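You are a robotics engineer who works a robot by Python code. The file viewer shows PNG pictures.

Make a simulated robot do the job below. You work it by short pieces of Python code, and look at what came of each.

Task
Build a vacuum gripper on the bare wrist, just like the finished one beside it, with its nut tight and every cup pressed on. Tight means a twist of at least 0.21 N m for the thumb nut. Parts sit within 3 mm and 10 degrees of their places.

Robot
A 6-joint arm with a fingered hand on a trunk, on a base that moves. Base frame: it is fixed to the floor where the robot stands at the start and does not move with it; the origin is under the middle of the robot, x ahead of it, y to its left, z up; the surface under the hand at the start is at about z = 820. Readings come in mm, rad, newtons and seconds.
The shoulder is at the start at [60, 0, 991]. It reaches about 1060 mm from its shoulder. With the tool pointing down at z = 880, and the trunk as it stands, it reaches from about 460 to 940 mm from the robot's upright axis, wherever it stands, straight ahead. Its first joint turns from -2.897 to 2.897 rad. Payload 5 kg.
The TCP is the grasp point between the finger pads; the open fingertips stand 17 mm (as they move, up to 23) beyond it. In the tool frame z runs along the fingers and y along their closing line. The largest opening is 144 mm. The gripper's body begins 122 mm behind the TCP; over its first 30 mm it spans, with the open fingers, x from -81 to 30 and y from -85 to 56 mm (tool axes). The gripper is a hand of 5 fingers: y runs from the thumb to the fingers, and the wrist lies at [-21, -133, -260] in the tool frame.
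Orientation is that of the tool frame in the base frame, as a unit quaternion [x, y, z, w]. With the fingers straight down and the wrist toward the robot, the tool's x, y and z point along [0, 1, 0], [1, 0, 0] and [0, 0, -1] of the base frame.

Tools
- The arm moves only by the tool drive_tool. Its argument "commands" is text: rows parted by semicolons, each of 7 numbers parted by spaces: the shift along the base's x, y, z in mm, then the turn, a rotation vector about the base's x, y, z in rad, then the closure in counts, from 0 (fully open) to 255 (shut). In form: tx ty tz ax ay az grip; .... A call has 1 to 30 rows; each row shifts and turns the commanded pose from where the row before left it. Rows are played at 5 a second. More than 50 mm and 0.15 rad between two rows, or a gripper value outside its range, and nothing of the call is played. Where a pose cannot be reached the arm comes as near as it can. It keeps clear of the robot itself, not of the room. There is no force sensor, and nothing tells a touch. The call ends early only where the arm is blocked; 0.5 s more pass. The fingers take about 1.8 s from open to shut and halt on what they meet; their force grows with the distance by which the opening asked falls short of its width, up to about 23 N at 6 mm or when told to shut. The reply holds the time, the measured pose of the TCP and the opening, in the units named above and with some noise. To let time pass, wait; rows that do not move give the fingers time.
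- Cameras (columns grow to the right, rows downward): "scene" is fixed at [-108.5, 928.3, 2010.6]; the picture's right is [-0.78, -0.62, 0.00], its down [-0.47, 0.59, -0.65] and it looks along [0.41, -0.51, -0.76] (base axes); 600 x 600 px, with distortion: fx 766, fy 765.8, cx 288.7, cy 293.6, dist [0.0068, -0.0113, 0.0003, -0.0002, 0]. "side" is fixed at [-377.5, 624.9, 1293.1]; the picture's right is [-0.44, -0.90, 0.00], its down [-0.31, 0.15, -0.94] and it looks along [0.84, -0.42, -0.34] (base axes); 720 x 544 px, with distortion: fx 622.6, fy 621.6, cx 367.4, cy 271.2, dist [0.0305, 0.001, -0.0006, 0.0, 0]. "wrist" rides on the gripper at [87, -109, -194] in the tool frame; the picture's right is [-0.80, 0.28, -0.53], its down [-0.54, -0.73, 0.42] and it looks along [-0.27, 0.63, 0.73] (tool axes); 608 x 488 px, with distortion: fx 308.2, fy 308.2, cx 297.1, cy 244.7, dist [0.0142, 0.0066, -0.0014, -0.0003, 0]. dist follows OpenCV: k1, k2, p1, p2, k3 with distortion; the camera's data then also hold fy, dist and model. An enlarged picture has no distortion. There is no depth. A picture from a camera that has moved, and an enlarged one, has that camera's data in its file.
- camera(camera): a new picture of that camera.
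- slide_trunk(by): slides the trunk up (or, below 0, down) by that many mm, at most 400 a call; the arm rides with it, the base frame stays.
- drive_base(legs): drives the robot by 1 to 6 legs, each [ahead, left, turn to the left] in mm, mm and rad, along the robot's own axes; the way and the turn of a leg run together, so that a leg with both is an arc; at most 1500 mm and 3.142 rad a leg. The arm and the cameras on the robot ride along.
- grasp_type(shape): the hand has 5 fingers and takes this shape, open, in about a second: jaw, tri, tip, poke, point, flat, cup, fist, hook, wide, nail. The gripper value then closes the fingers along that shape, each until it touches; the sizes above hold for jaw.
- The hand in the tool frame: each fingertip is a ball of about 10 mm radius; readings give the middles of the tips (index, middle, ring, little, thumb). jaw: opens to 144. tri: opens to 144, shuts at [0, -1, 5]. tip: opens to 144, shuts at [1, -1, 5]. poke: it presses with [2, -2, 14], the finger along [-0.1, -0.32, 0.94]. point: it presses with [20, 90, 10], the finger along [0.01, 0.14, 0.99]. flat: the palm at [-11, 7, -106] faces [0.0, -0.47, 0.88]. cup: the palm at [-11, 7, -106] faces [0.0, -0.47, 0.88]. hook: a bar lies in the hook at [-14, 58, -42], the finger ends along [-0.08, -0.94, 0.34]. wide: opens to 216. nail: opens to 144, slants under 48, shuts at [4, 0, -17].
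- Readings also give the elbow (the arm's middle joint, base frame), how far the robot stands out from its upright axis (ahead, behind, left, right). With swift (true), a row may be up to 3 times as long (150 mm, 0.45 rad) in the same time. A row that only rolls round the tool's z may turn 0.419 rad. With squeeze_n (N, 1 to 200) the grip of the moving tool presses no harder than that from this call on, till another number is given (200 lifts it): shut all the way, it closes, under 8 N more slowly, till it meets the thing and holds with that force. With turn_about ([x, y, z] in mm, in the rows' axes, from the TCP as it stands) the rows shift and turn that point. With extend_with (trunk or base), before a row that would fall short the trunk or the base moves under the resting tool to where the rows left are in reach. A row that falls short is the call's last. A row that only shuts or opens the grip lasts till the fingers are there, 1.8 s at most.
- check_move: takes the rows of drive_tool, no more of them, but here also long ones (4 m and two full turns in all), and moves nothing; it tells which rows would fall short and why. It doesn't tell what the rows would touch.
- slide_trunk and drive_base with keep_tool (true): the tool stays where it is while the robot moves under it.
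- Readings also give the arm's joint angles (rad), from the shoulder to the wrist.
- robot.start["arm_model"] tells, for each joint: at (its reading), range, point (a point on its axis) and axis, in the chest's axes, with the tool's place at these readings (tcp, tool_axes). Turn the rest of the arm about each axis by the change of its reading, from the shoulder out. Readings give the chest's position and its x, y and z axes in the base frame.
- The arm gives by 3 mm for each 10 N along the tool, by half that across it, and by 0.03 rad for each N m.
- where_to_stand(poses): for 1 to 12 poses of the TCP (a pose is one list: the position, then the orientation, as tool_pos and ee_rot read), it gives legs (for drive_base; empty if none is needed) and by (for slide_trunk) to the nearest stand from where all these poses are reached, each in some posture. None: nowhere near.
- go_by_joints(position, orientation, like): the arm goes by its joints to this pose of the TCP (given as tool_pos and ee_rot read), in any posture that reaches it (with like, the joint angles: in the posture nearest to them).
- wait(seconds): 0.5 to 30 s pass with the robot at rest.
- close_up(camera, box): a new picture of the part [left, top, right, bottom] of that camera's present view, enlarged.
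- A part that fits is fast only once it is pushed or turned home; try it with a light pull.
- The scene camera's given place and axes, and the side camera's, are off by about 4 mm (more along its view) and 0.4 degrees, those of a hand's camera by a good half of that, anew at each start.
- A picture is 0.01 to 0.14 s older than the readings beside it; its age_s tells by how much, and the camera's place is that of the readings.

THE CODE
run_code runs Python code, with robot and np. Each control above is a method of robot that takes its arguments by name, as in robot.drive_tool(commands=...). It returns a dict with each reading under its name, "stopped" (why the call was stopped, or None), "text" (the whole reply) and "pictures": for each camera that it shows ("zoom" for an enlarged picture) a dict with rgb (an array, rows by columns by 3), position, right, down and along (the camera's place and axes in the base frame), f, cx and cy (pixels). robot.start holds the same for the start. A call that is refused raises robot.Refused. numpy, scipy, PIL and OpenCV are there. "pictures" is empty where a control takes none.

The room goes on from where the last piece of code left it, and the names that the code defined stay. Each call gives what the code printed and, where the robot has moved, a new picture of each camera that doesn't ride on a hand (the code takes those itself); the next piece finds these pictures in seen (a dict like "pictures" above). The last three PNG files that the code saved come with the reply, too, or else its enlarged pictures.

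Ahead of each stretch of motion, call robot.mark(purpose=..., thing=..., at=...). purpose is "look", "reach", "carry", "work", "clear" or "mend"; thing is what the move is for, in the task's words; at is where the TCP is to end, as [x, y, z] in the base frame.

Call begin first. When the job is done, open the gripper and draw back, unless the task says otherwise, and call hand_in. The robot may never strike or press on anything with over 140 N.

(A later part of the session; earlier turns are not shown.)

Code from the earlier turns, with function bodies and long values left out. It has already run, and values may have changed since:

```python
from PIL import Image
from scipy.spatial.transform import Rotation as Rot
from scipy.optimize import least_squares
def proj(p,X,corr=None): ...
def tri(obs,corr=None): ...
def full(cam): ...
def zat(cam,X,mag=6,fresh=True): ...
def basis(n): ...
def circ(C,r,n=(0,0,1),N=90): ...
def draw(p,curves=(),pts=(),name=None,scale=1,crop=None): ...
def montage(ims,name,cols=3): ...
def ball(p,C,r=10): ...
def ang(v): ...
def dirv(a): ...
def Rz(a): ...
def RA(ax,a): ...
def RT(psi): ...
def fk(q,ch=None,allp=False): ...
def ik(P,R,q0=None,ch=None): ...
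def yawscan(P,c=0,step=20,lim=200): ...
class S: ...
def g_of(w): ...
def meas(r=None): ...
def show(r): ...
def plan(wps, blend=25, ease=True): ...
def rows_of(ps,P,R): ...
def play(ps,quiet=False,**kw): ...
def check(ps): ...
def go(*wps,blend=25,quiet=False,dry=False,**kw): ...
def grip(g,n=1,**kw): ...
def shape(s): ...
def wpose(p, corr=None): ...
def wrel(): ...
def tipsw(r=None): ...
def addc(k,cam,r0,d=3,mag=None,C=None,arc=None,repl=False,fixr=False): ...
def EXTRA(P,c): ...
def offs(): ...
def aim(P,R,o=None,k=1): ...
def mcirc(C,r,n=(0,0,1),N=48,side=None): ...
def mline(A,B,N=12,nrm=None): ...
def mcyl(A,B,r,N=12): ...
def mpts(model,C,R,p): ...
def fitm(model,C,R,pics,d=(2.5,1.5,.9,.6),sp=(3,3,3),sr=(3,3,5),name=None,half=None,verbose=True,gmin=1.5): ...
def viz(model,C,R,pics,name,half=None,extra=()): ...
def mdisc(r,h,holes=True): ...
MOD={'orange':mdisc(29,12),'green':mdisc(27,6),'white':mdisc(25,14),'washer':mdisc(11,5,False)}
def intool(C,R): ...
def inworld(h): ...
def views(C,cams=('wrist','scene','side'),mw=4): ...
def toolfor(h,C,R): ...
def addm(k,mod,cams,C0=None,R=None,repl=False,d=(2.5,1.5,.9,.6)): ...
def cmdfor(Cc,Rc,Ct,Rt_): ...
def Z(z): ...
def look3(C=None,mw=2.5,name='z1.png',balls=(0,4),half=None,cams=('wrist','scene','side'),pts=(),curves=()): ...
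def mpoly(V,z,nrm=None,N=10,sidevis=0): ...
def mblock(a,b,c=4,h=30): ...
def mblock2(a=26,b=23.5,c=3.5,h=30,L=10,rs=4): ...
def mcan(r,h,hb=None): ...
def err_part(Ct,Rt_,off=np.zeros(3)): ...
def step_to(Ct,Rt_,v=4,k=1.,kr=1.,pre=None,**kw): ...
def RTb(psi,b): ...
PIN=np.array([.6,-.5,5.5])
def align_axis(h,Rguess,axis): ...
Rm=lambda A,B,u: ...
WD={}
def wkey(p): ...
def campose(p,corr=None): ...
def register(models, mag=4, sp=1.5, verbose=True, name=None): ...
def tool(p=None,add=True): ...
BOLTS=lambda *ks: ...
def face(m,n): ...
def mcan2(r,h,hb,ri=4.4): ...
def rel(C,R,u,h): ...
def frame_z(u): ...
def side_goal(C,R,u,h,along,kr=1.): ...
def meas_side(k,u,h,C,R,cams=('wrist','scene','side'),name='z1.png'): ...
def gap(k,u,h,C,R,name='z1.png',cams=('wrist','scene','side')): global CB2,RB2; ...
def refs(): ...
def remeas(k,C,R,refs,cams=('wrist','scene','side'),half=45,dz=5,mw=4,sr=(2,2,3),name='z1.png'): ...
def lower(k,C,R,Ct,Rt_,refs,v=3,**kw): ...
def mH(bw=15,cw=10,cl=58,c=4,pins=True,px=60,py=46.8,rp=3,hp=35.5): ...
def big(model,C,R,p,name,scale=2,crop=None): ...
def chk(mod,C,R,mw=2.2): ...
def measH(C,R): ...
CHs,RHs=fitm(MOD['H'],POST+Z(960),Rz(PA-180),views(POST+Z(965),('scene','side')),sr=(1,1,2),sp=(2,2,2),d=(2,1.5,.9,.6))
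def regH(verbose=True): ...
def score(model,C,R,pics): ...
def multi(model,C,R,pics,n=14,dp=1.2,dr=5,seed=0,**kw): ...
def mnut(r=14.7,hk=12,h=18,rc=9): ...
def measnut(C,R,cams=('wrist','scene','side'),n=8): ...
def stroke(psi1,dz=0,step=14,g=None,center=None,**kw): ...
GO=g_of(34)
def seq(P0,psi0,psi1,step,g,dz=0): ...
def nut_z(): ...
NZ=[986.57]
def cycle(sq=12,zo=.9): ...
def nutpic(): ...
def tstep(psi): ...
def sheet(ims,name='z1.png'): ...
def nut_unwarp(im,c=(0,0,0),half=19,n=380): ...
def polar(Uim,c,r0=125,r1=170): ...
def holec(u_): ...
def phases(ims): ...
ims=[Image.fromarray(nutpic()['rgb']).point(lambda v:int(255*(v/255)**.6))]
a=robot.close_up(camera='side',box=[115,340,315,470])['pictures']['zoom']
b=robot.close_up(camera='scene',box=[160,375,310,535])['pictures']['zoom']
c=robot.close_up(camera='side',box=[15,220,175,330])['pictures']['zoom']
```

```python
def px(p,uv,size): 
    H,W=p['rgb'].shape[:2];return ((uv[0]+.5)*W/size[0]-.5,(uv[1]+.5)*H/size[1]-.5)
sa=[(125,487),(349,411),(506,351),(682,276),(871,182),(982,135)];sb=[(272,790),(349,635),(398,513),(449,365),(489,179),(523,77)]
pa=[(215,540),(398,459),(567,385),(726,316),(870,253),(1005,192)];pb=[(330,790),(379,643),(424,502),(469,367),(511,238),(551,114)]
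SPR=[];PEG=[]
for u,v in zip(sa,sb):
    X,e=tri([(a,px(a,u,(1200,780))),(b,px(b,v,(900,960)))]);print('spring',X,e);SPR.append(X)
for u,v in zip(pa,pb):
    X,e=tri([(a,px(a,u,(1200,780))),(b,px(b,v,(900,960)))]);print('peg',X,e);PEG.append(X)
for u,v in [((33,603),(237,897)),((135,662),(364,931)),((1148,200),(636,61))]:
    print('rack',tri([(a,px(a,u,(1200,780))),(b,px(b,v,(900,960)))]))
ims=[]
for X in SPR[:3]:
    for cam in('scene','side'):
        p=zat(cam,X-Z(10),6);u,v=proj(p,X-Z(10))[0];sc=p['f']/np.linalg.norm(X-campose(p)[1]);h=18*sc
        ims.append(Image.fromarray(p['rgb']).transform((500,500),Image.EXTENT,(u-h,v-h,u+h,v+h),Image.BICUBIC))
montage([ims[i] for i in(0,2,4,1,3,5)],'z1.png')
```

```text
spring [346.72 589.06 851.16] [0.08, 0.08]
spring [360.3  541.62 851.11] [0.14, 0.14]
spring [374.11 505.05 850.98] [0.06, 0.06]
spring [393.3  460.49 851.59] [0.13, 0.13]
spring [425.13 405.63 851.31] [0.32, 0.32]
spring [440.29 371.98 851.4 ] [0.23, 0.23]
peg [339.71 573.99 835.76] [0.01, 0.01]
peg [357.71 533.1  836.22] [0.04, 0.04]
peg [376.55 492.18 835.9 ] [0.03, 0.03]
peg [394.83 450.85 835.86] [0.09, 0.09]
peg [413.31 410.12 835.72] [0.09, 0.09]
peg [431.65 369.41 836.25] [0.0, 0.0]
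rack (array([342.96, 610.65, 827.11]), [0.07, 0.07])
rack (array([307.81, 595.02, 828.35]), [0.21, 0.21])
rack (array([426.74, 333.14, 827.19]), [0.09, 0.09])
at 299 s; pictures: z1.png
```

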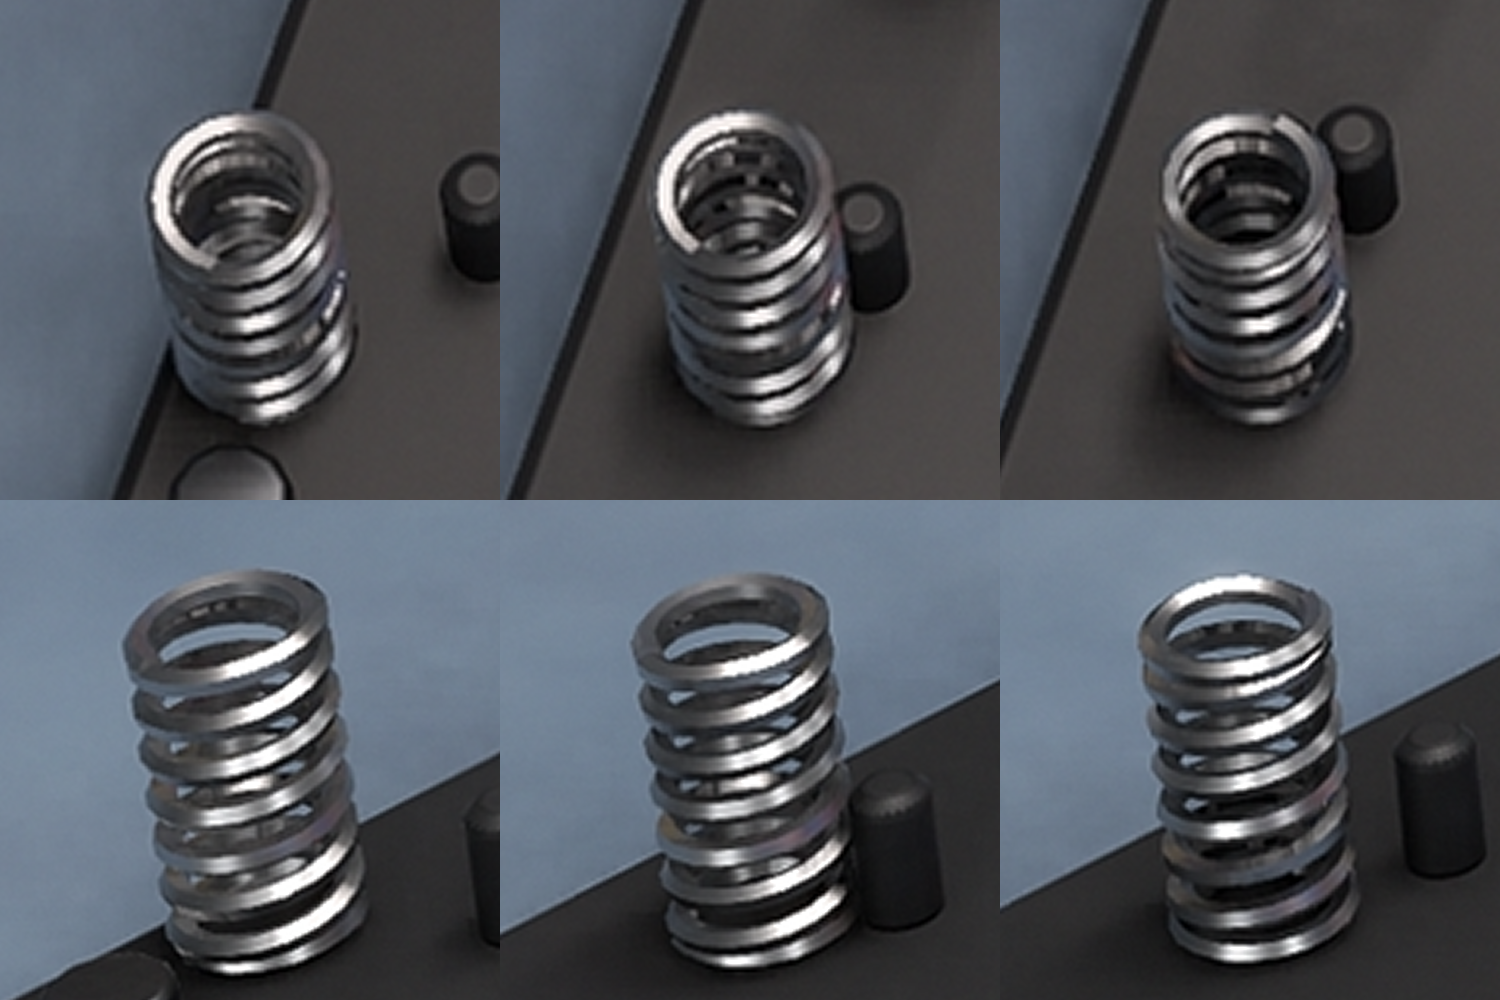

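```python
def spring_model(ro=6.8,ri=4.7,h=24):
    # origin: centre of the bottom face
    return [mcirc((0,0,h-.7),ro+.1,N=40,side=-1),mcirc((0,0,h-.9),ri,N=32),mcyl((0,0,1),(0,0,h-1),ro,16),mcirc((0,0,.7),ro+.1,N=40,side=1)]
MOD['spr']=spring_model()
SP=[];ims=[]
for X in SPR:
    C=np.array([X[0],X[1],827.8]);pics=views(C+Z(12),('scene','side'))
    C,R=fitm(MOD['spr'],C,np.eye(3),pics,d=(1.2,.8,.6),sp=(1,1,1),sr=(2,2,.01));SP.append(C)
    ims+=[i.resize((320,320)) for i in viz(MOD['spr'],C,R,pics,None,18)]
montage(ims,'z1.png',4)
PINS={}
for sx in(1,-1):
    for sy in(-1,0,1):
        PINS[sx,sy]=CHs+RHs@np.array([60*sx,46.8*sy,0]);print(sx,sy,PINS[sx,sy])
print(MOD['H'][-1] if 'cyl' in MOD['H'][-1] else '')
```

```text
fit [347.37 589.07 828.22] yaw 0.02 axis [-2.33  1.2  57.24] moved [ 0.65  0.01  0.42 -1.2  -2.33  0.  ] [(101, 0.37), (72, 0.16)]
fit [360.37 541.44 828.2 ] yaw 0.01 axis [-0.68  1.4  57.28] moved [ 0.08 -0.18  0.4  -1.4  -0.68 -0.  ] [(96, 0.22), (84, 0.16)]
fit [374.13 504.64 827.79] yaw 0.00 axis [-0.4   0.79 57.29] moved [ 0.02 -0.42 -0.01 -0.79 -0.4  -0.  ] [(91, 0.2), (85, 0.16)]
fit [393.76 459.86 828.06] yaw 0.00 axis [-1.07  0.49 57.29] moved [ 0.45 -0.64  0.26 -0.49 -1.07 -0.  ] [(92, 0.16), (95, 0.21)]
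fit [425.87 404.95 827.64] yaw 0.01 axis [-1.51  0.82 57.27] moved [ 0.74 -0.69 -0.16 -0.82 -1.51 -0.  ] [(94, 0.17), (88, 0.22)]
fit [440.07 371.89 828.12] yaw -0.00 axis [ 0.56  0.92 57.29] moved [-0.22 -0.09  0.32 -0.92  0.56  0.  ] [(102, 0.27), (87, 0.2)]
1 -1 [529.25 185.62 959.31]
1 0 [571.72 205.3  959.46]
1 1 [614.18 224.98 959.6 ]
-1 -1 [478.8  294.5  959.31]
-1 0 [521.26 314.18 959.46]
-1 1 [563.73 333.85 959.61]
at 299 s; pictures: z1.png
```

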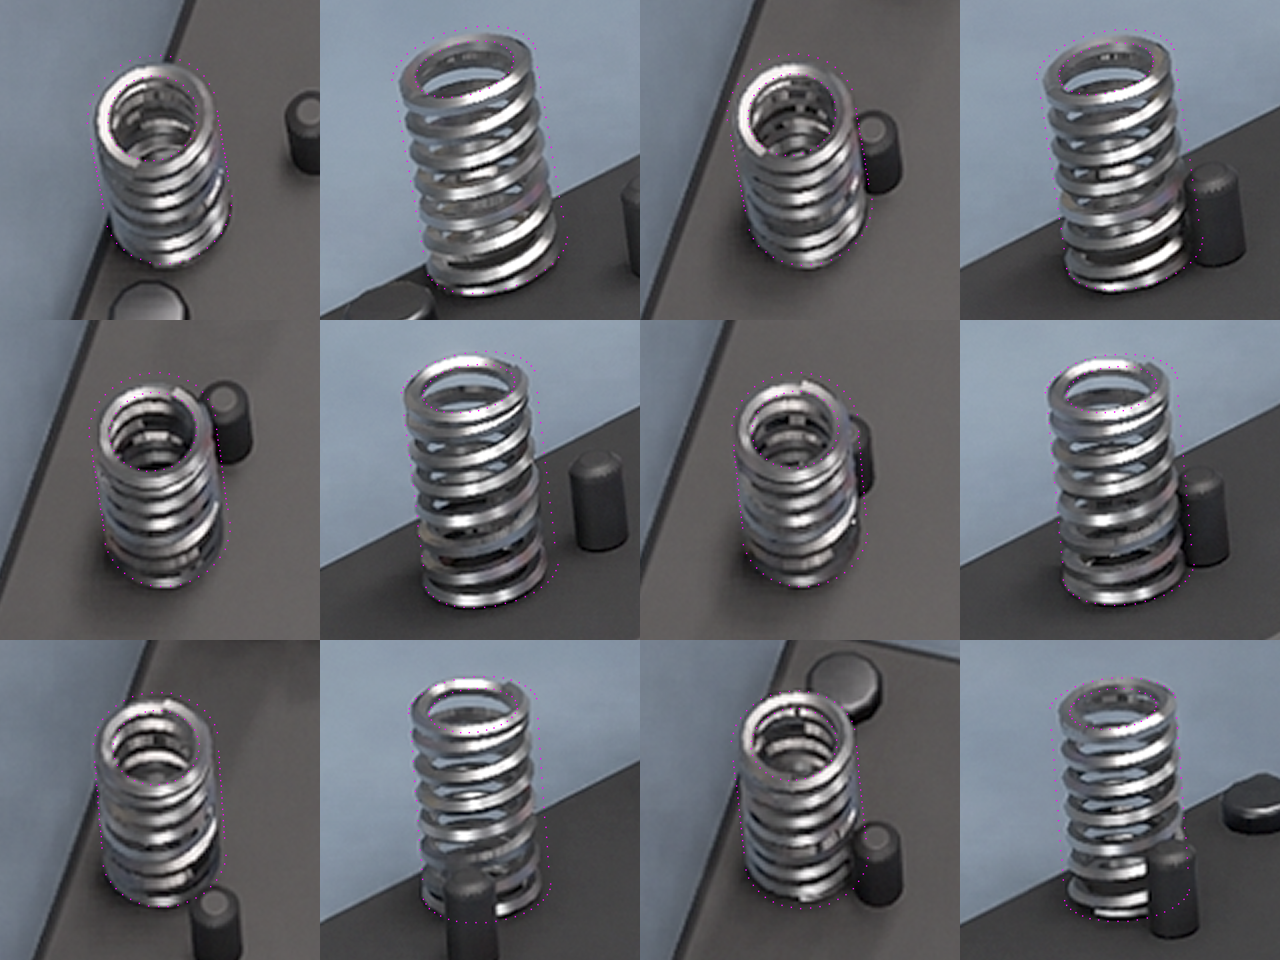

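```python
MOD['spr']=spring_model(6.15,4.4,24)
ims=[]
for k,X in enumerate(SPR):
    C=np.array([X[0],X[1],827.8]);pics=views(C+Z(12),('scene','side'))
    C,R=fitm(MOD['spr'],C,np.eye(3),pics,d=(1.,.7,.5),sp=(1,1,1),sr=(1,1,.01));SP[k]=C
    ims+=[i.resize((320,320)) for i in viz(MOD['spr'],C,R,pics,None,16)]
montage(ims,'z1.png',4)
MOD['pin']=[mcyl((0,0,20),(0,0,34.5),3,12),mcirc((0,0,36),1.9,N=20),mcirc((0,0,35),3,N=24,side=-1)]
ims=[]
for k,C in PINS.items():
    pics=views(C+Z(30),('scene','side'))
    C2,R=fitm(MOD['pin'],C,RHs,pics,d=(1.,.7,.5),sp=(.5,.5,.5),sr=(.01,.01,.01))
    ims+=[i.resize((320,320)) for i in viz(MOD['pin'],C,RHs,pics,None,12)]
montage(ims,'z2.png',4)
```

```text
fit [347.01 589.39 827.6 ] yaw -0.00 axis [-0.07 -0.07 57.3 ] moved [ 0.29  0.33 -0.2   0.07 -0.07 -0.  ] [(102, 0.1), (103, 0.12)]
fit [360.49 541.93 827.72] yaw -0.00 axis [-0.19 -0.38 57.3 ] moved [ 0.2   0.32 -0.08  0.38 -0.19 -0.  ] [(102, 0.22), (103, 0.09)]
fit [373.6  505.43 828.14] yaw 0.00 axis [-0.74  0.04 57.3 ] moved [-0.5   0.38  0.34 -0.04 -0.74 -0.  ] [(103, 0.2), (102, 0.11)]
fit [393.29 460.52 828.26] yaw 0.00 axis [-0.53  0.14 57.3 ] moved [-0.01  0.03  0.46 -0.14 -0.53  0.  ] [(102, 0.18), (104, 0.08)]
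fit [425.27 405.8  828.16] yaw -0.00 axis [-0.51 -0.11 57.3 ] moved [ 0.14  0.16  0.36  0.11 -0.51  0.  ] [(102, 0.22), (100, 0.11)]
fit [440.41 371.7  828.29] yaw 0.00 axis [-0.4   0.17 57.3 ] moved [ 0.12 -0.28  0.49 -0.17 -0.4   0.  ] [(99, 0.29), (95, 0.11)]
fit [529.84 185.76 959.65] yaw -65.14 axis [-0.17 -0.08 57.3 ] moved [ 0.59  0.14  0.35 -0.    0.    0.  ] [(55, 0.14), (56, 0.1)]
fit [571.53 205.14 959.14] yaw -65.14 axis [-0.17 -0.08 57.3 ] moved [-0.19 -0.16 -0.31  0.   -0.   -0.  ] [(17, 0.12), (47, 0.25)]
fit [614.41 225.17 959.52] yaw -65.14 axis [-0.17 -0.08 57.3 ] moved [ 0.23  0.19 -0.08 -0.    0.   -0.  ] [(47, 0.2), (43, 0.31)]
fit [478.86 294.04 959.32] yaw -65.14 axis [-0.17 -0.08 57.3 ] moved [ 0.06 -0.46  0.01  0.    0.    0.  ] [(52, 0.29), (55, 0.16)]
fit [520.76 313.61 959.45] yaw -65.14 axis [-0.17 -0.08 57.3 ] moved [-0.51 -0.57 -0.01  0.   -0.    0.  ] [(56, 0.17), (54, 0.11)]
fit [563.37 333.87 959.45] yaw -65.14 axis [-0.17 -0.08 57.3 ] moved [-0.36  0.01 -0.15  0.   -0.   -0.  ] [(56, 0.16), (56, 0.06)]
at 299 s; pictures: z1.png, z2.png
```

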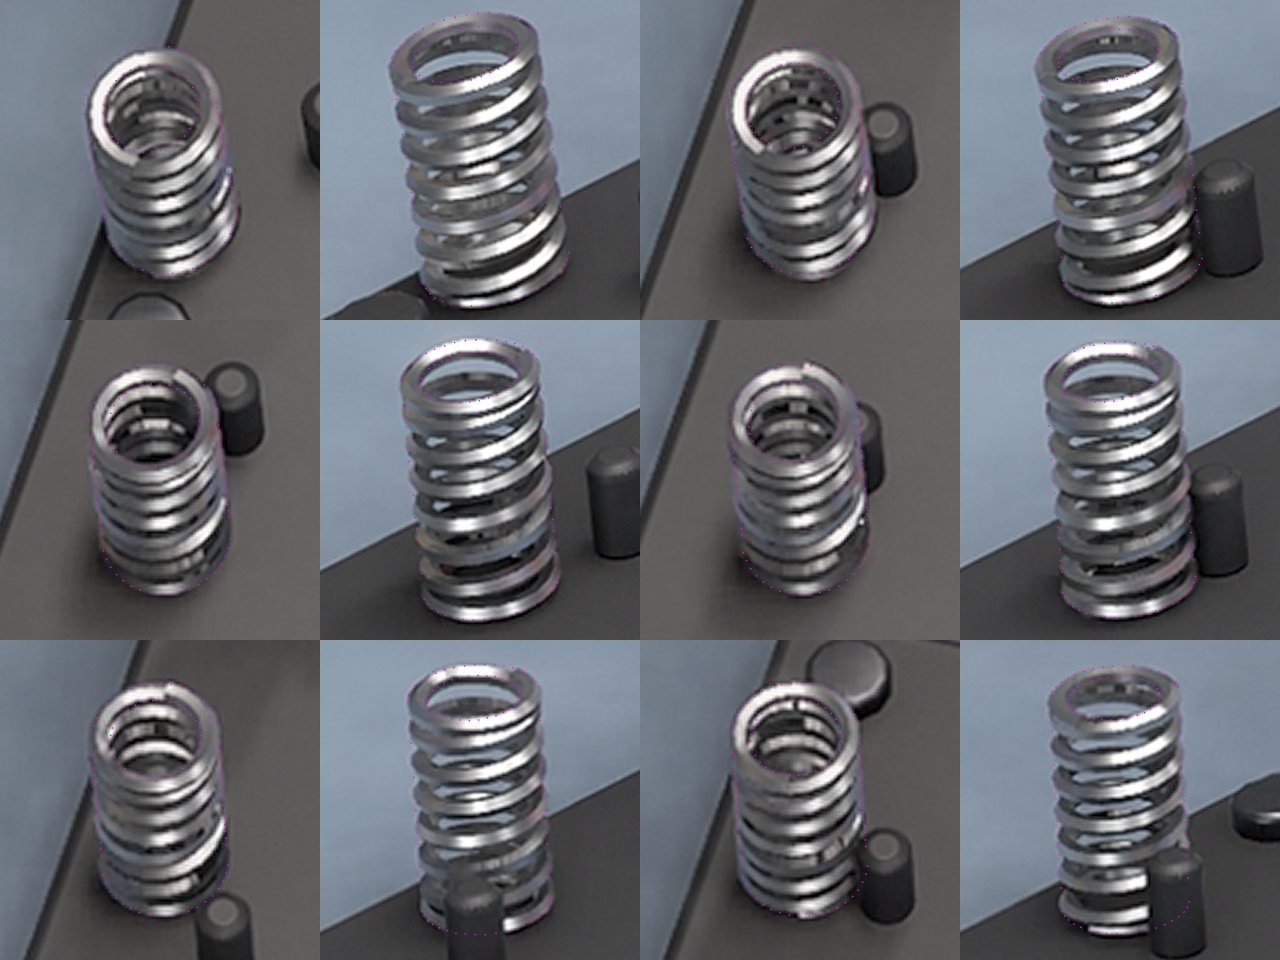

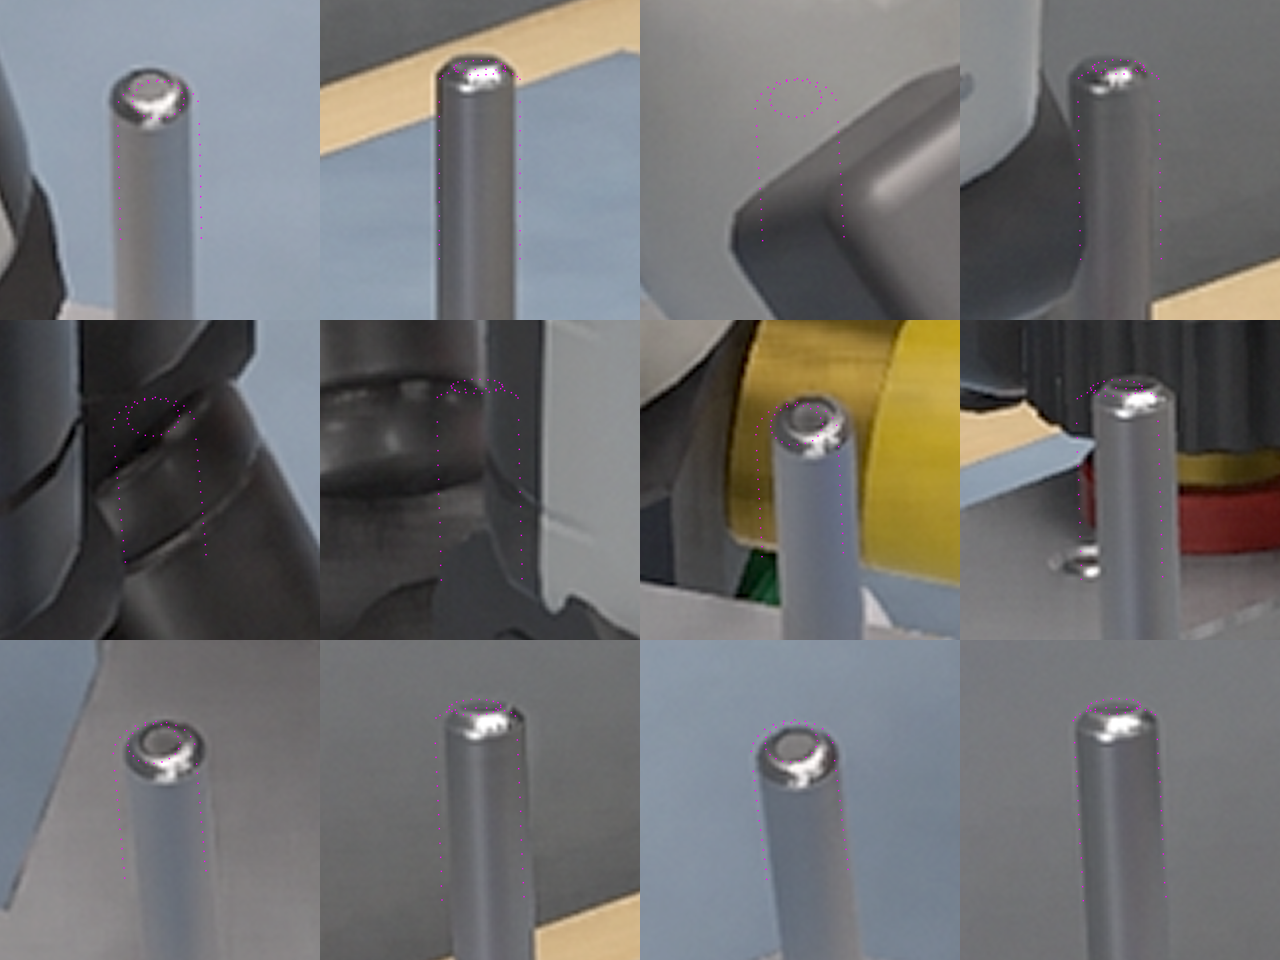

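```python
from scipy.spatial import cKDTree
def boxpts(lo,hi,s=6):
    g=[np.linspace(l,h,max(2,int(np.ceil((h-l)/s))+1)) for l,h in zip(lo,hi)]
    X=np.stack(np.meshgrid(*g,indexing='ij'),-1).reshape(-1,3)
    k=((X==np.array(lo))|(X==np.array(hi))).any(1);return X[k]
HB=np.vstack([boxpts((-82,-45,-110),(34,72,-40)),boxpts((-20,-85,-130),(34,-45,-40)),boxpts((-82,-85,-184),(34,60,-110)),boxpts((-75,-185,-310),(35,-30,-184)),boxpts((62,-134,-225),(112,-84,-170))])
def cylpts(C,r,z0,z1,s=4):
    return np.vstack([circ(np.array([C[0],C[1],z]),r,(0,0,1),max(8,int(2*np.pi*r/s))) for z in np.linspace(z0,z1,max(2,int((z1-z0)/s)))])
def rig(C,cups=()):
    o=[boxpts((-71,-58,-8),(-49,58,0),4),boxpts((49,-58,-8),(71,58,0),4),boxpts((-49,-16,-8),(49,16,0),4),boxpts((-30,-62,-50),(30,62,-18),4)]
    o=[x@RHs.T+C for x in o]+[cylpts(C,16,960,983),cylpts(C,36,821,910)]
    for k,p in PINS.items():
        q=p-CHs+C;o.append(cylpts(q,6.5,960,996))
        if k in cups: o.append(cylpts(q,20 if k[1] else 13,998,1023))
    return np.vstack(o)
CM=np.array([560,594.5,959.5])
def world(cups=()): return cKDTree(np.vstack([rig(CHs,cups),rig(CM,PINS.keys())]))
OB=world()
def clear(P,R,T=None): return (T or OB).query(HB@R.T+P)[0].min()
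for k in range(6):
    print('spring',k+1,[(psi,b_,round(clear(SP[k]+Z(17.5)-RTb(psi,b_)@PIN,RTb(psi,b_)))) for psi in(30,45,60,75,100) for b_ in(0,-15,-25)])
```

```text
spring 1 [(30, 0, 54), (30, -15, 55), (30, -25, 56), (45, 0, 37), (45, -15, 45), (45, -25, 54), (60, 0, 31), (60, -15, 45), (60, -25, 55), (75, 0, 30), (75, -15, 56), (75, -25, 66), (100, 0, 47), (100, -15, 75), (100, -25, 86)]
spring 2 [(30, 0, 62), (30, -15, 63), (30, -25, 64), (45, 0, 45), (45, -15, 50), (45, -25, 54), (60, 0, 34), (60, -15, 43), (60, -25, 50), (75, 0, 33), (75, -15, 46), (75, -25, 58), (100, 0, 42), (100, -15, 70), (100, -25, 81)]
spring 3 [(30, 0, 69), (30, -15, 67), (30, -25, 69), (45, 0, 52), (45, -15, 54), (45, -25, 57), (60, 0, 38), (60, -15, 46), (60, -25, 53), (75, 0, 35), (75, -15, 46), (75, -25, 56), (100, 0, 49), (100, -15, 64), (100, -25, 76)]
spring 4 [(30, 0, 75), (30, -15, 72), (30, -25, 68), (45, 0, 61), (45, -15, 60), (45, -25, 66), (60, 0, 43), (60, -15, 57), (60, -25, 60), (75, 0, 39), (75, -15, 48), (75, -25, 57), (100, 0, 39), (100, -15, 58), (100, -25, 73)]
spring 5 [(30, 0, 29), (30, -15, 52), (30, -25, 63), (45, 0, 20), (45, -15, 44), (45, -25, 55), (60, 0, 4), (60, -15, 39), (60, -25, 49), (75, 0, 3), (75, -15, 26), (75, -25, 47), (100, 0, 10), (100, -15, 26), (100, -25, 29)]
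spring 6 [(30, 0, 1), (30, -15, 16), (30, -25, 29), (45, 0, 1), (45, -15, 10), (45, -25, 23), (60, 0, 1), (60, -15, 3), (60, -25, 15), (75, 0, 2), (75, -15, 2), (75, -25, 14), (100, 0, 1), (100, -15, 1), (100, -25, 1)]
at 299 s; pictures: none, as the robot has not moved
```

```python
def pathclear(ps,T=None): return round(min(clear(p,r,T) for p,r,g in ps),1)
R6=RTb(52,-25);G6=SP[5]+Z(17.5)-R6@PIN
robot.mark(purpose='clear',thing='thumb nut',at=[546.1,260.9,1030.])
grip(GO,1,quiet=True);print(S.last['grip_width'],S.last['fingertips'])
W1=np.array([425,385,1020.])
wps=[(S.P+Z(50),None,None,22),(W1,R6,None,45)]
ps=go(*wps,dry=True);print(pathclear(ps[2:]))
robot.mark(purpose='reach',thing='spring',at=[float(v) for v in W1])
go(*wps)
shape('tip')
nut_z()
```

```text
33.9 [[11.4, 26.1, 6.3], [-13.8, 26.0, 4.9], [-35.1, -11.1, -80.7], [-51.9, -11.8, -89.3], [-0.3, -29.2, 4.7]]
{'n': 11, 'err': 0.0, 'jump': np.float64(0.07), 'margin': np.float64(0.57), 'q': array([-1.01, -0.13,  0.  ,  2.  , -0.86,  0.84,  0.11])}
68.7
t 303.9 pos [ 427.9  385.3 1018.3] err [ 2.9  0.3 -1.7] roterr(deg) [-0.24  0.16 -0.08] w 33.9 stopped None
t 304.8 pos [ 427.8  384.8 1018.7] err [ 2.8 -0.2 -1.3] roterr(deg) [-0.1   0.23 -0.07] w 132.0 stopped None
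[[-0.2, 80.6, 3.9], [-13.5, -4.8, -63.3], [-35.1, -9.7, -78.7], [-51.7, -10.9, -88.3], [-0.4, -82.3, 2.6]]
nut [ -0.15  -0.04 981.29]
at 305 s; pictures: scene, side, z1.png
```

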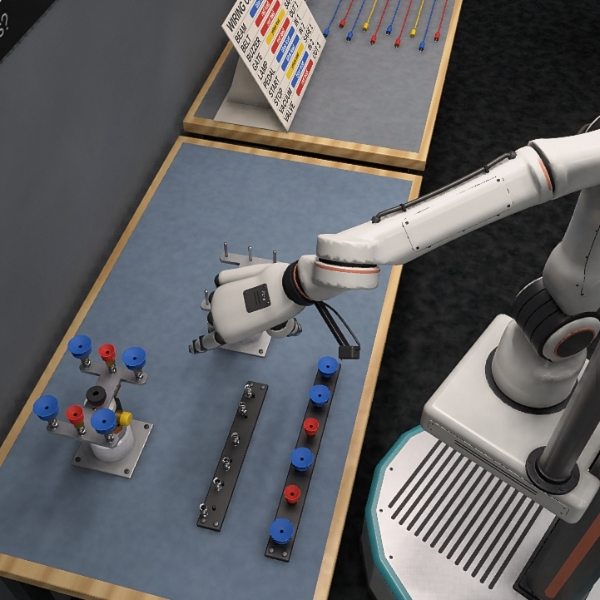

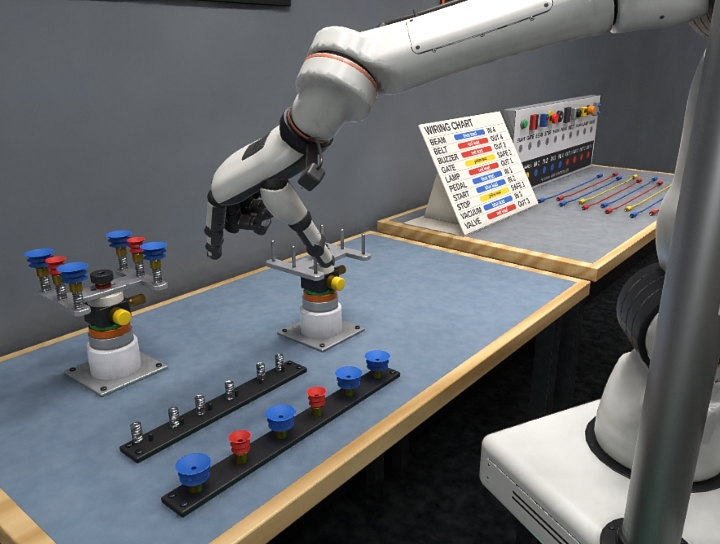

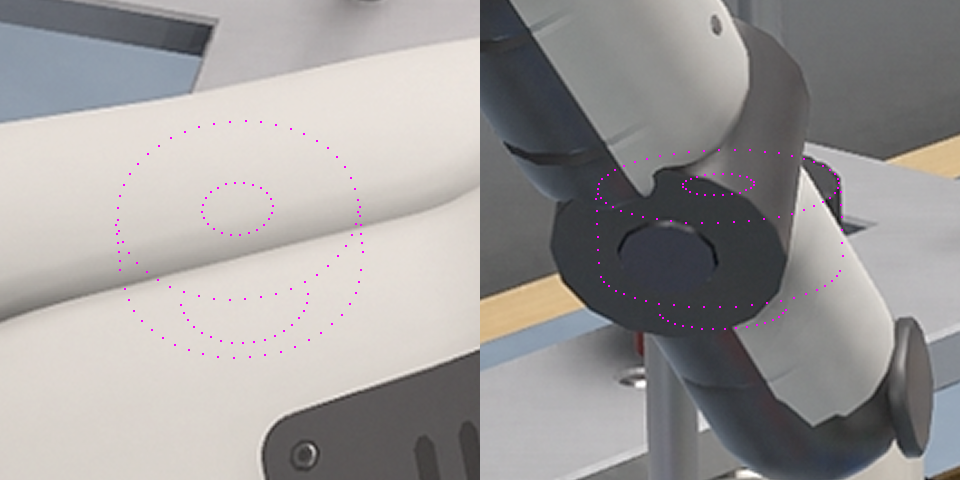

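```python
NZ.pop()
GS=g_of(28)
wps=[(G6+Z(70)+np.array([-6,8,0]),None,g_of(50),40),(G6+Z(14),None,GS,25)]
ps=go(*wps,dry=True);print(pathclear(ps))
robot.mark(purpose='reach',thing='spring',at=[float(v) for v in G6])
go(*wps)
```

```text
{'n': 10, 'err': 0.0, 'jump': np.float64(0.12), 'margin': np.float64(0.34), 'q': array([-0.96,  0.04,  0.  ,  2.22, -1.24,  0.49,  0.72])}
10.2
t 308.9 pos [441.7 374.1 867. ] err [2.39 0.91 1.97] roterr(deg) [-0.01  0.22  0.1 ] w 24.8 stopped None
at 309 s; pictures: scene, side
```

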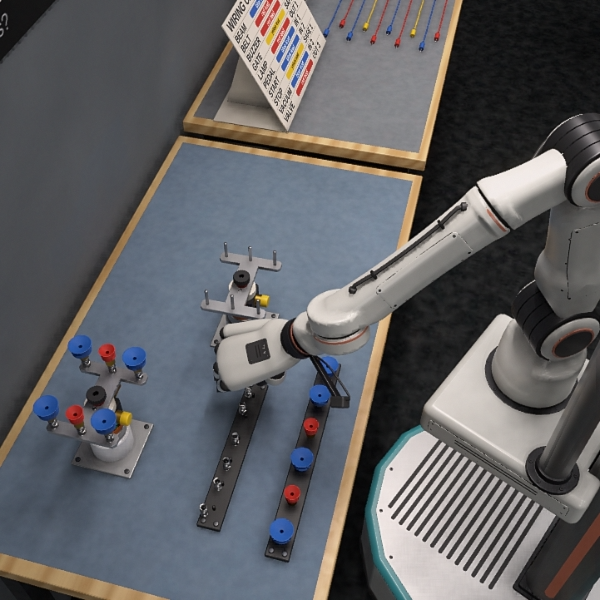

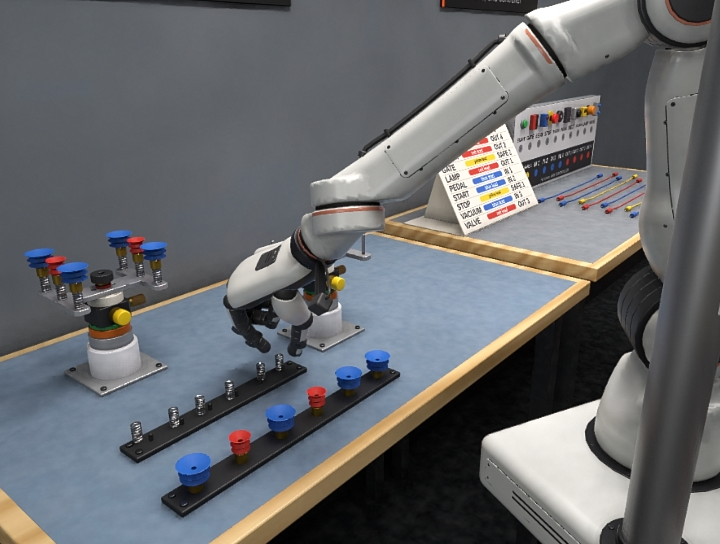

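```python
def hov(k,name='z1.png'):
    p0=full('wrist');WD.pop(wkey(p0),None)
    pw=zat('wrist',SP[k]+Z(12),6,fresh=False)
    C,R=fitm(MOD['spr'],SP[k],np.eye(3),[pw],sr=(.1,.1,.01),sp=(3,3,1.5),d=(3,2,1.2,.8,.5),verbose=False)
    o=offs()[0]
    print('wrist offs',o,'seen shift',C-SP[k],'-> true offset',o-(C-SP[k]),'reading',meas()[0]-S.P,S.last['fingertips'][0],S.last['fingertips'][4])
    WD[wkey(p0)]=SP[k]-C
    look3(SP[k]+Z(22),4,name,half=40,curves=[circ(SP[k]+Z(23.3),6.2,(0,0,1),40)])
    return o-(C-SP[k])
o=hov(5)
```

```text
wrist offs [-0.64 -1.02  1.21] seen shift [-2.43  0.85 -1.  ] -> true offset [ 1.79 -1.87  2.21] reading [2.39 0.91 1.97] [0.1, 22.8, 6.4] [-0.2, -25.7, 5.0]
at 309 s; pictures: z1.png
```

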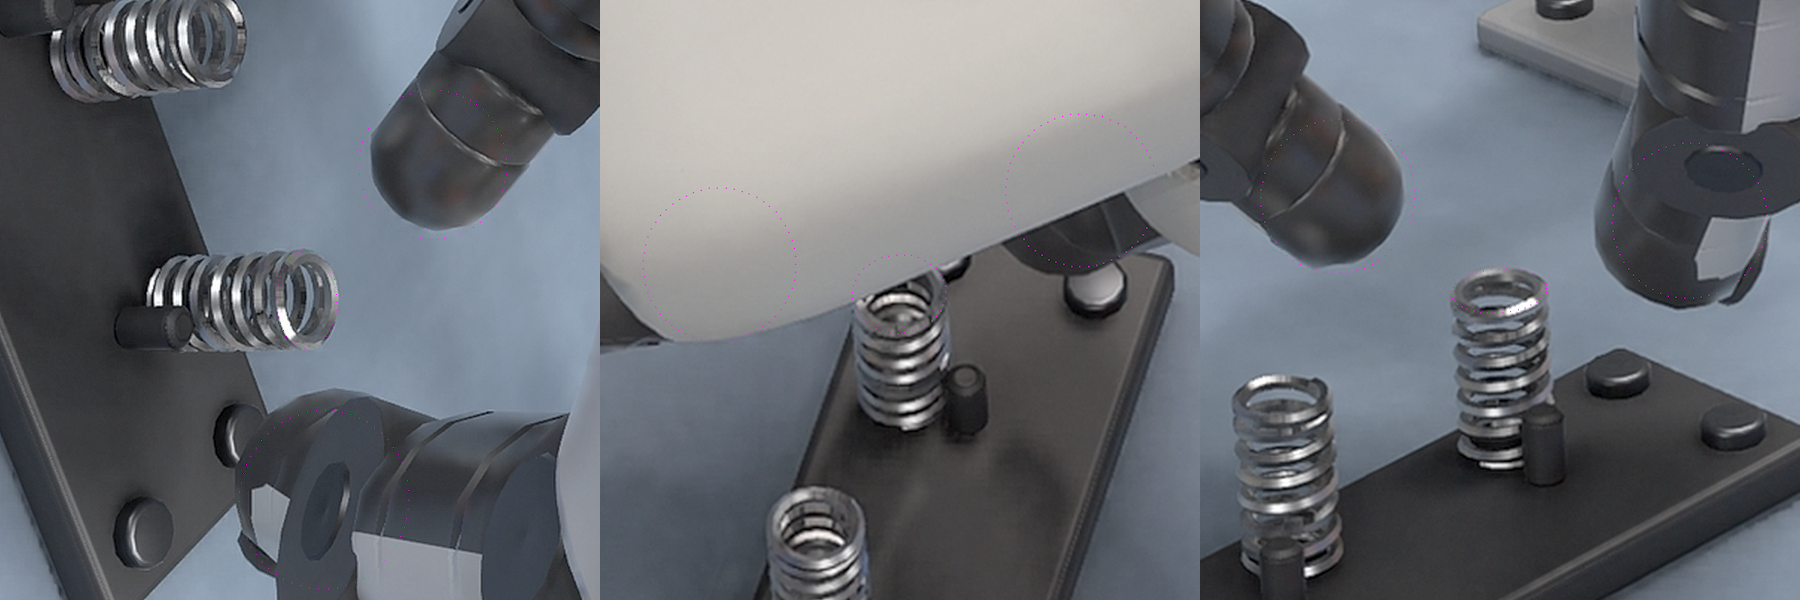

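```python
corr=dirv(142)*1.7-dirv(52)*.4-Z(1.5)
go((G6+corr,None,None,8))
```

```text
t 309.8 pos [439.7 374.8 851. ] err [1.97 0.88 1.47] roterr(deg) [-0.08  0.22 -0.17] w 24.8 stopped None
at 310 s; pictures: scene, side
```

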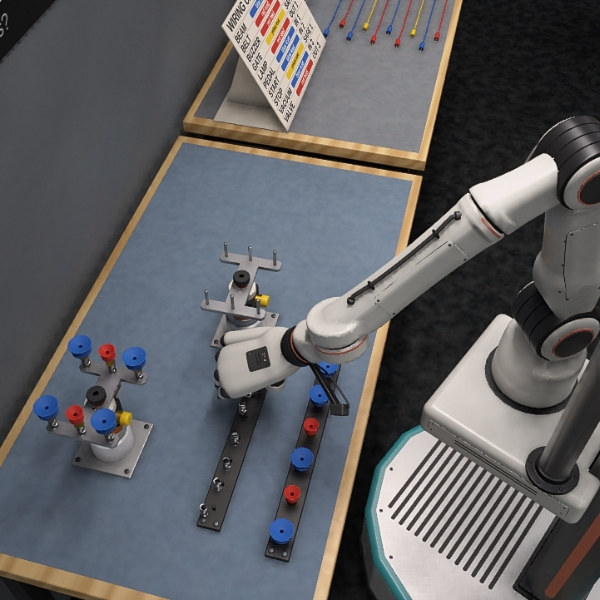

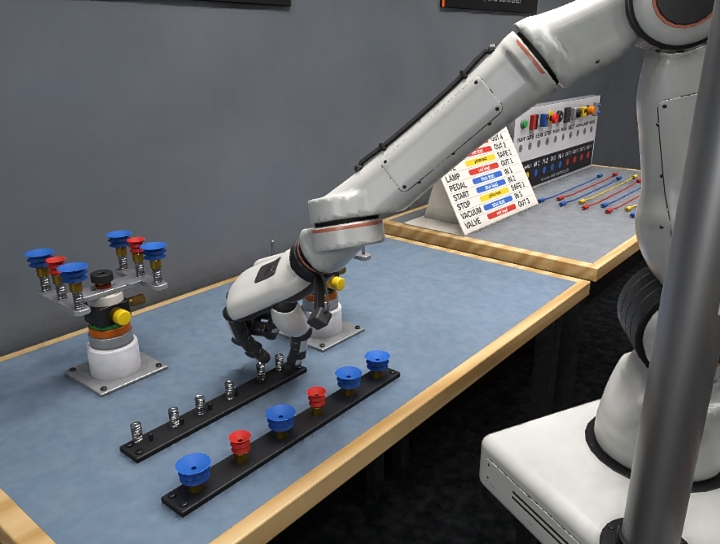

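```python
o=hov(5);print(tipsw()[[0,4]]-SP[5])
```

```text
wrist offs [-0.17 -0.55  1.85] seen shift [-0.32 -0.22  0.04] -> true offset [ 0.15 -0.33  1.81] reading [1.97 0.88 1.47] [0.1, 22.8, 6.4] [-0.2, -25.7, 5.0]
[[ 13.58  18.21  17.13]
 [-16.6  -19.75  18.67]]
at 310 s; pictures: z1.png
```

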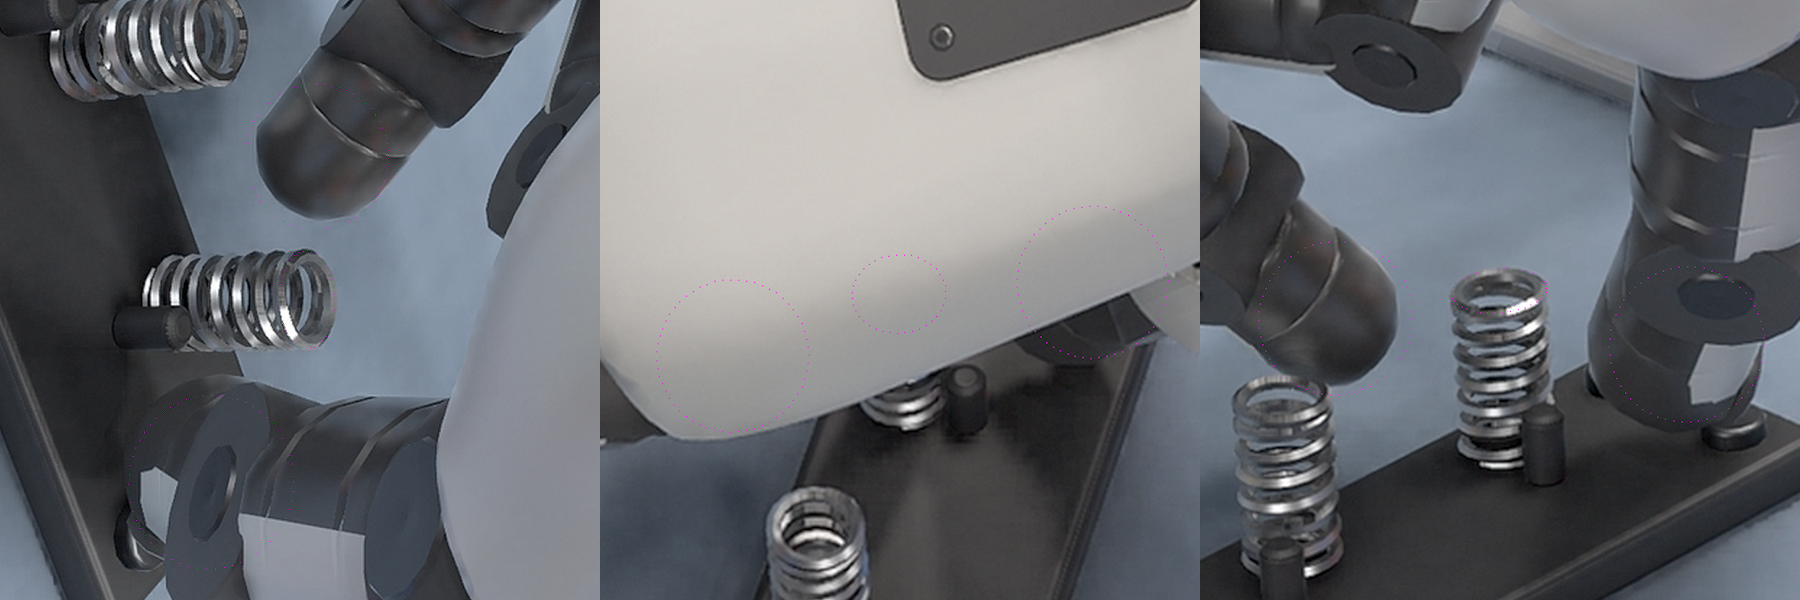

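```python
grip(255,3,squeeze_n=5);print(S.last['fingertips'][0],S.last['fingertips'][4])
p0=full('wrist');WD.pop(wkey(p0),None)
look3(SP[5]+Z(17),5,'z1.png',balls=(),half=30,cams=('wrist','side'),curves=[circ(SP[5]+Z(23.3),6.2,(0,0,1),40),circ(SP[5]+Z(.7),6.2,(0,0,1),40)])
```

```text
t 311.5 pos [439.9 374.3 851.2] err [2.17 0.38 1.67] roterr(deg) [ 0.11  0.15 -0.02] w 9.2 stopped None
[0.7, 13.4, 6.5] [-0.3, -15.5, 4.2]
at 311 s; pictures: scene, side, z1.png
```

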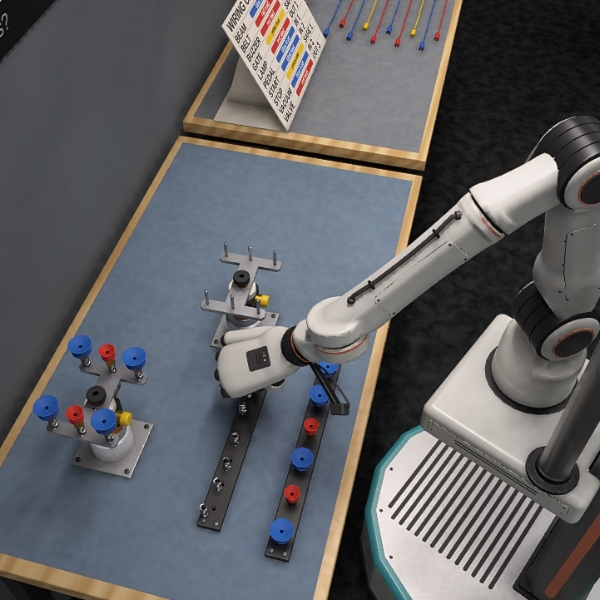

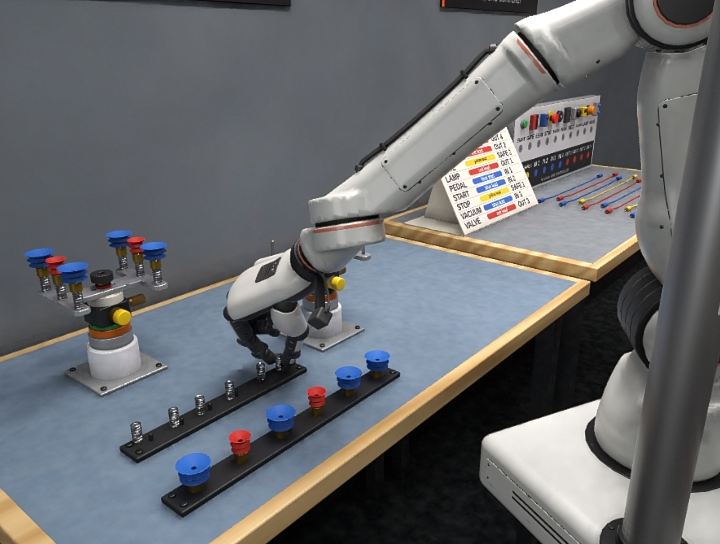

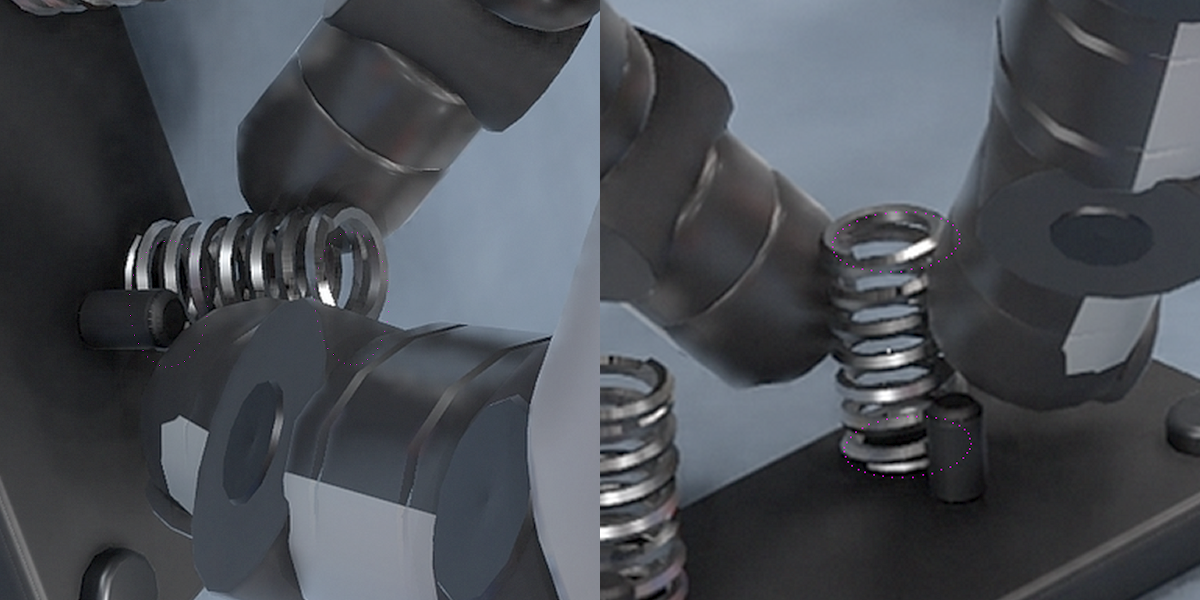

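```python
obs=[]
for k,C in PINS.items():
    cams=('scene',) if k[0]==1 else ('scene',)
    pics=views(C+Z(30),cams)
    C2,R=fitm(MOD['pin'],C,RHs,pics,d=(1.2,.8,.5),sp=(1,1,.01),sr=(.01,.01,.01),verbose=False);print(k,C2-C);obs.append(C2)
nut_z();print(NZ[-3:])
Q=np.array([[60*k[0],46.8*k[1]] for k in PINS])
def f(x): return (Q@Rz(x[2])[:2,:2].T+x[:2]-np.array(obs)[:,:2]).ravel()
s=least_squares(f,[546.5,259.7,-65],loss='cauchy',f_scale=.3);print(s.x,s.fun)
```

```text
(1, -1) [ 0.84 -0.09  0.  ]
(1, 0) [1.05 0.23 0.  ]
(1, 1) [0.92 0.92 0.  ]
(-1, -1) [ 0.08 -0.42  0.  ]
(-1, 0) [-0.49 -0.61  0.  ]
(-1, 1) [-0.55  0.08 -0.  ]
nut [ -0.15   0.03 981.39]
[np.float64(982.1859937343946), np.float64(981.6758746250862), np.float64(981.3949257548636)]
[546.83 259.76 -64.48] [ 0.36 -0.08 -0.08  0.08 -0.18 -0.12 -0.14 -0.34  0.2   0.33  0.04  0.13]
at 311 s; pictures: z1.png
```

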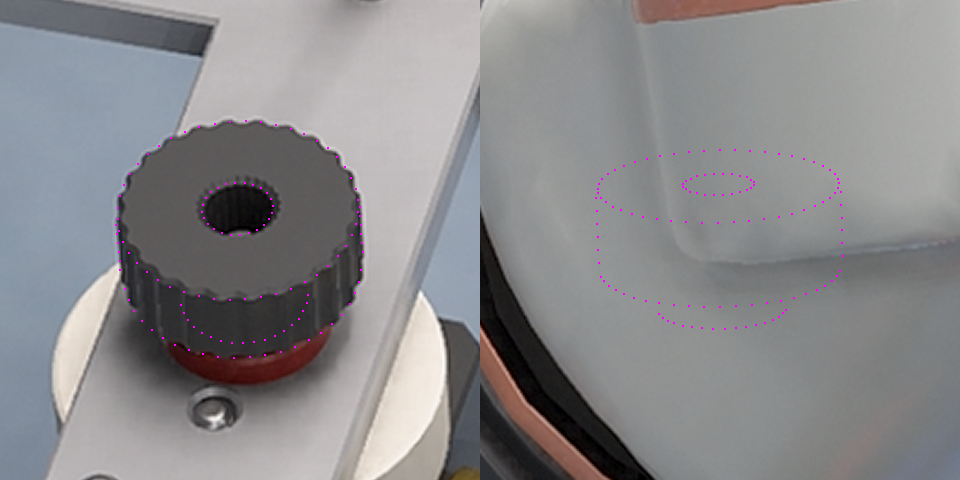

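```python
CHs=np.array([546.75,259.75,959.46]);RHs=Rz(-64.55)
for k in PINS: PINS[k]=CHs+RHs@np.array([60*k[0],46.8*k[1],0]);print(k,PINS[k])
OB=world()
PT=36.0
def carry(k,pin,psi,zb=9,via=None,dry=False):
    # spring k (as it stands) -> bottom zb above the top of the pin
    D=Rz(psi-ang(S.R[:,1]));C0=SP[k]
    P1=PINS[pin]+Z(PT+zb)+D@(S.P-C0);R1=D@S.R
    wps=[(S.P+Z(28),None,None,14)]+(via or [])+[(P1+Z(22),R1,None,45),(P1,None,None,14)]
    ps=go(*wps,dry=True,blend=35);print('clear',pathclear(ps))
    if not dry:
        robot.mark(purpose='carry',thing='spring',at=[float(v) for v in P1-Z(PT+zb)])
        go(*wps,blend=35)
    return ps
ps=carry(5,(-1,-1),60,via=[(np.array([432,376,1045.]),None,None,45)],dry=True)
for p,r,g in ps: print(p,round(clear(p,r)))
```

```text
(1, -1) [530.27 185.46 959.46]
(1, 0) [572.53 205.57 959.46]
(1, 1) [614.79 225.68 959.46]
(-1, -1) [478.71 293.82 959.46]
(-1, 0) [520.97 313.93 959.46]
(-1, 1) [563.23 334.04 959.46]
{'n': 10, 'err': 0.0, 'jump': np.float64(0.32), 'margin': np.float64(0.33), 'q': array([-0.69, -0.26,  0.  ,  2.11, -0.37,  0.64, -0.53])}
clear 13.0
[437.73 373.92 856.42] 19
[437.71 373.93 870.19] 13
[437.02 374.18 898.22] 14
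[435.51 374.73 942.48] 27
[433.99 375.28 986.73] 65
[ 434.57  372.01 1030.43] 102
[ 452.75  337.89 1046.28] 102
[ 473.83  299.17 1046.27] 86
[ 475.74  295.64 1032.59] 72
[ 475.74  295.64 1025.7 ] 66
at 311 s; pictures: none, as the robot has not moved
```

```python
ps=carry(5,(-1,-1),60,via=[(np.array([432,376,1045.]),None,None,45)])
```

```text
{'n': 10, 'err': 0.0, 'jump': np.float64(0.32), 'margin': np.float64(0.33), 'q': array([-0.69, -0.26,  0.  ,  2.11, -0.37,  0.64, -0.53])}
clear 13.0
t 314.0 pos [ 477.4  294.4 1026.3] err [ 1.66 -1.24  0.6 ] roterr(deg) [-0.07  0.14 -0.07] w 9.1 stopped None
at 314 s; pictures: scene, side
```

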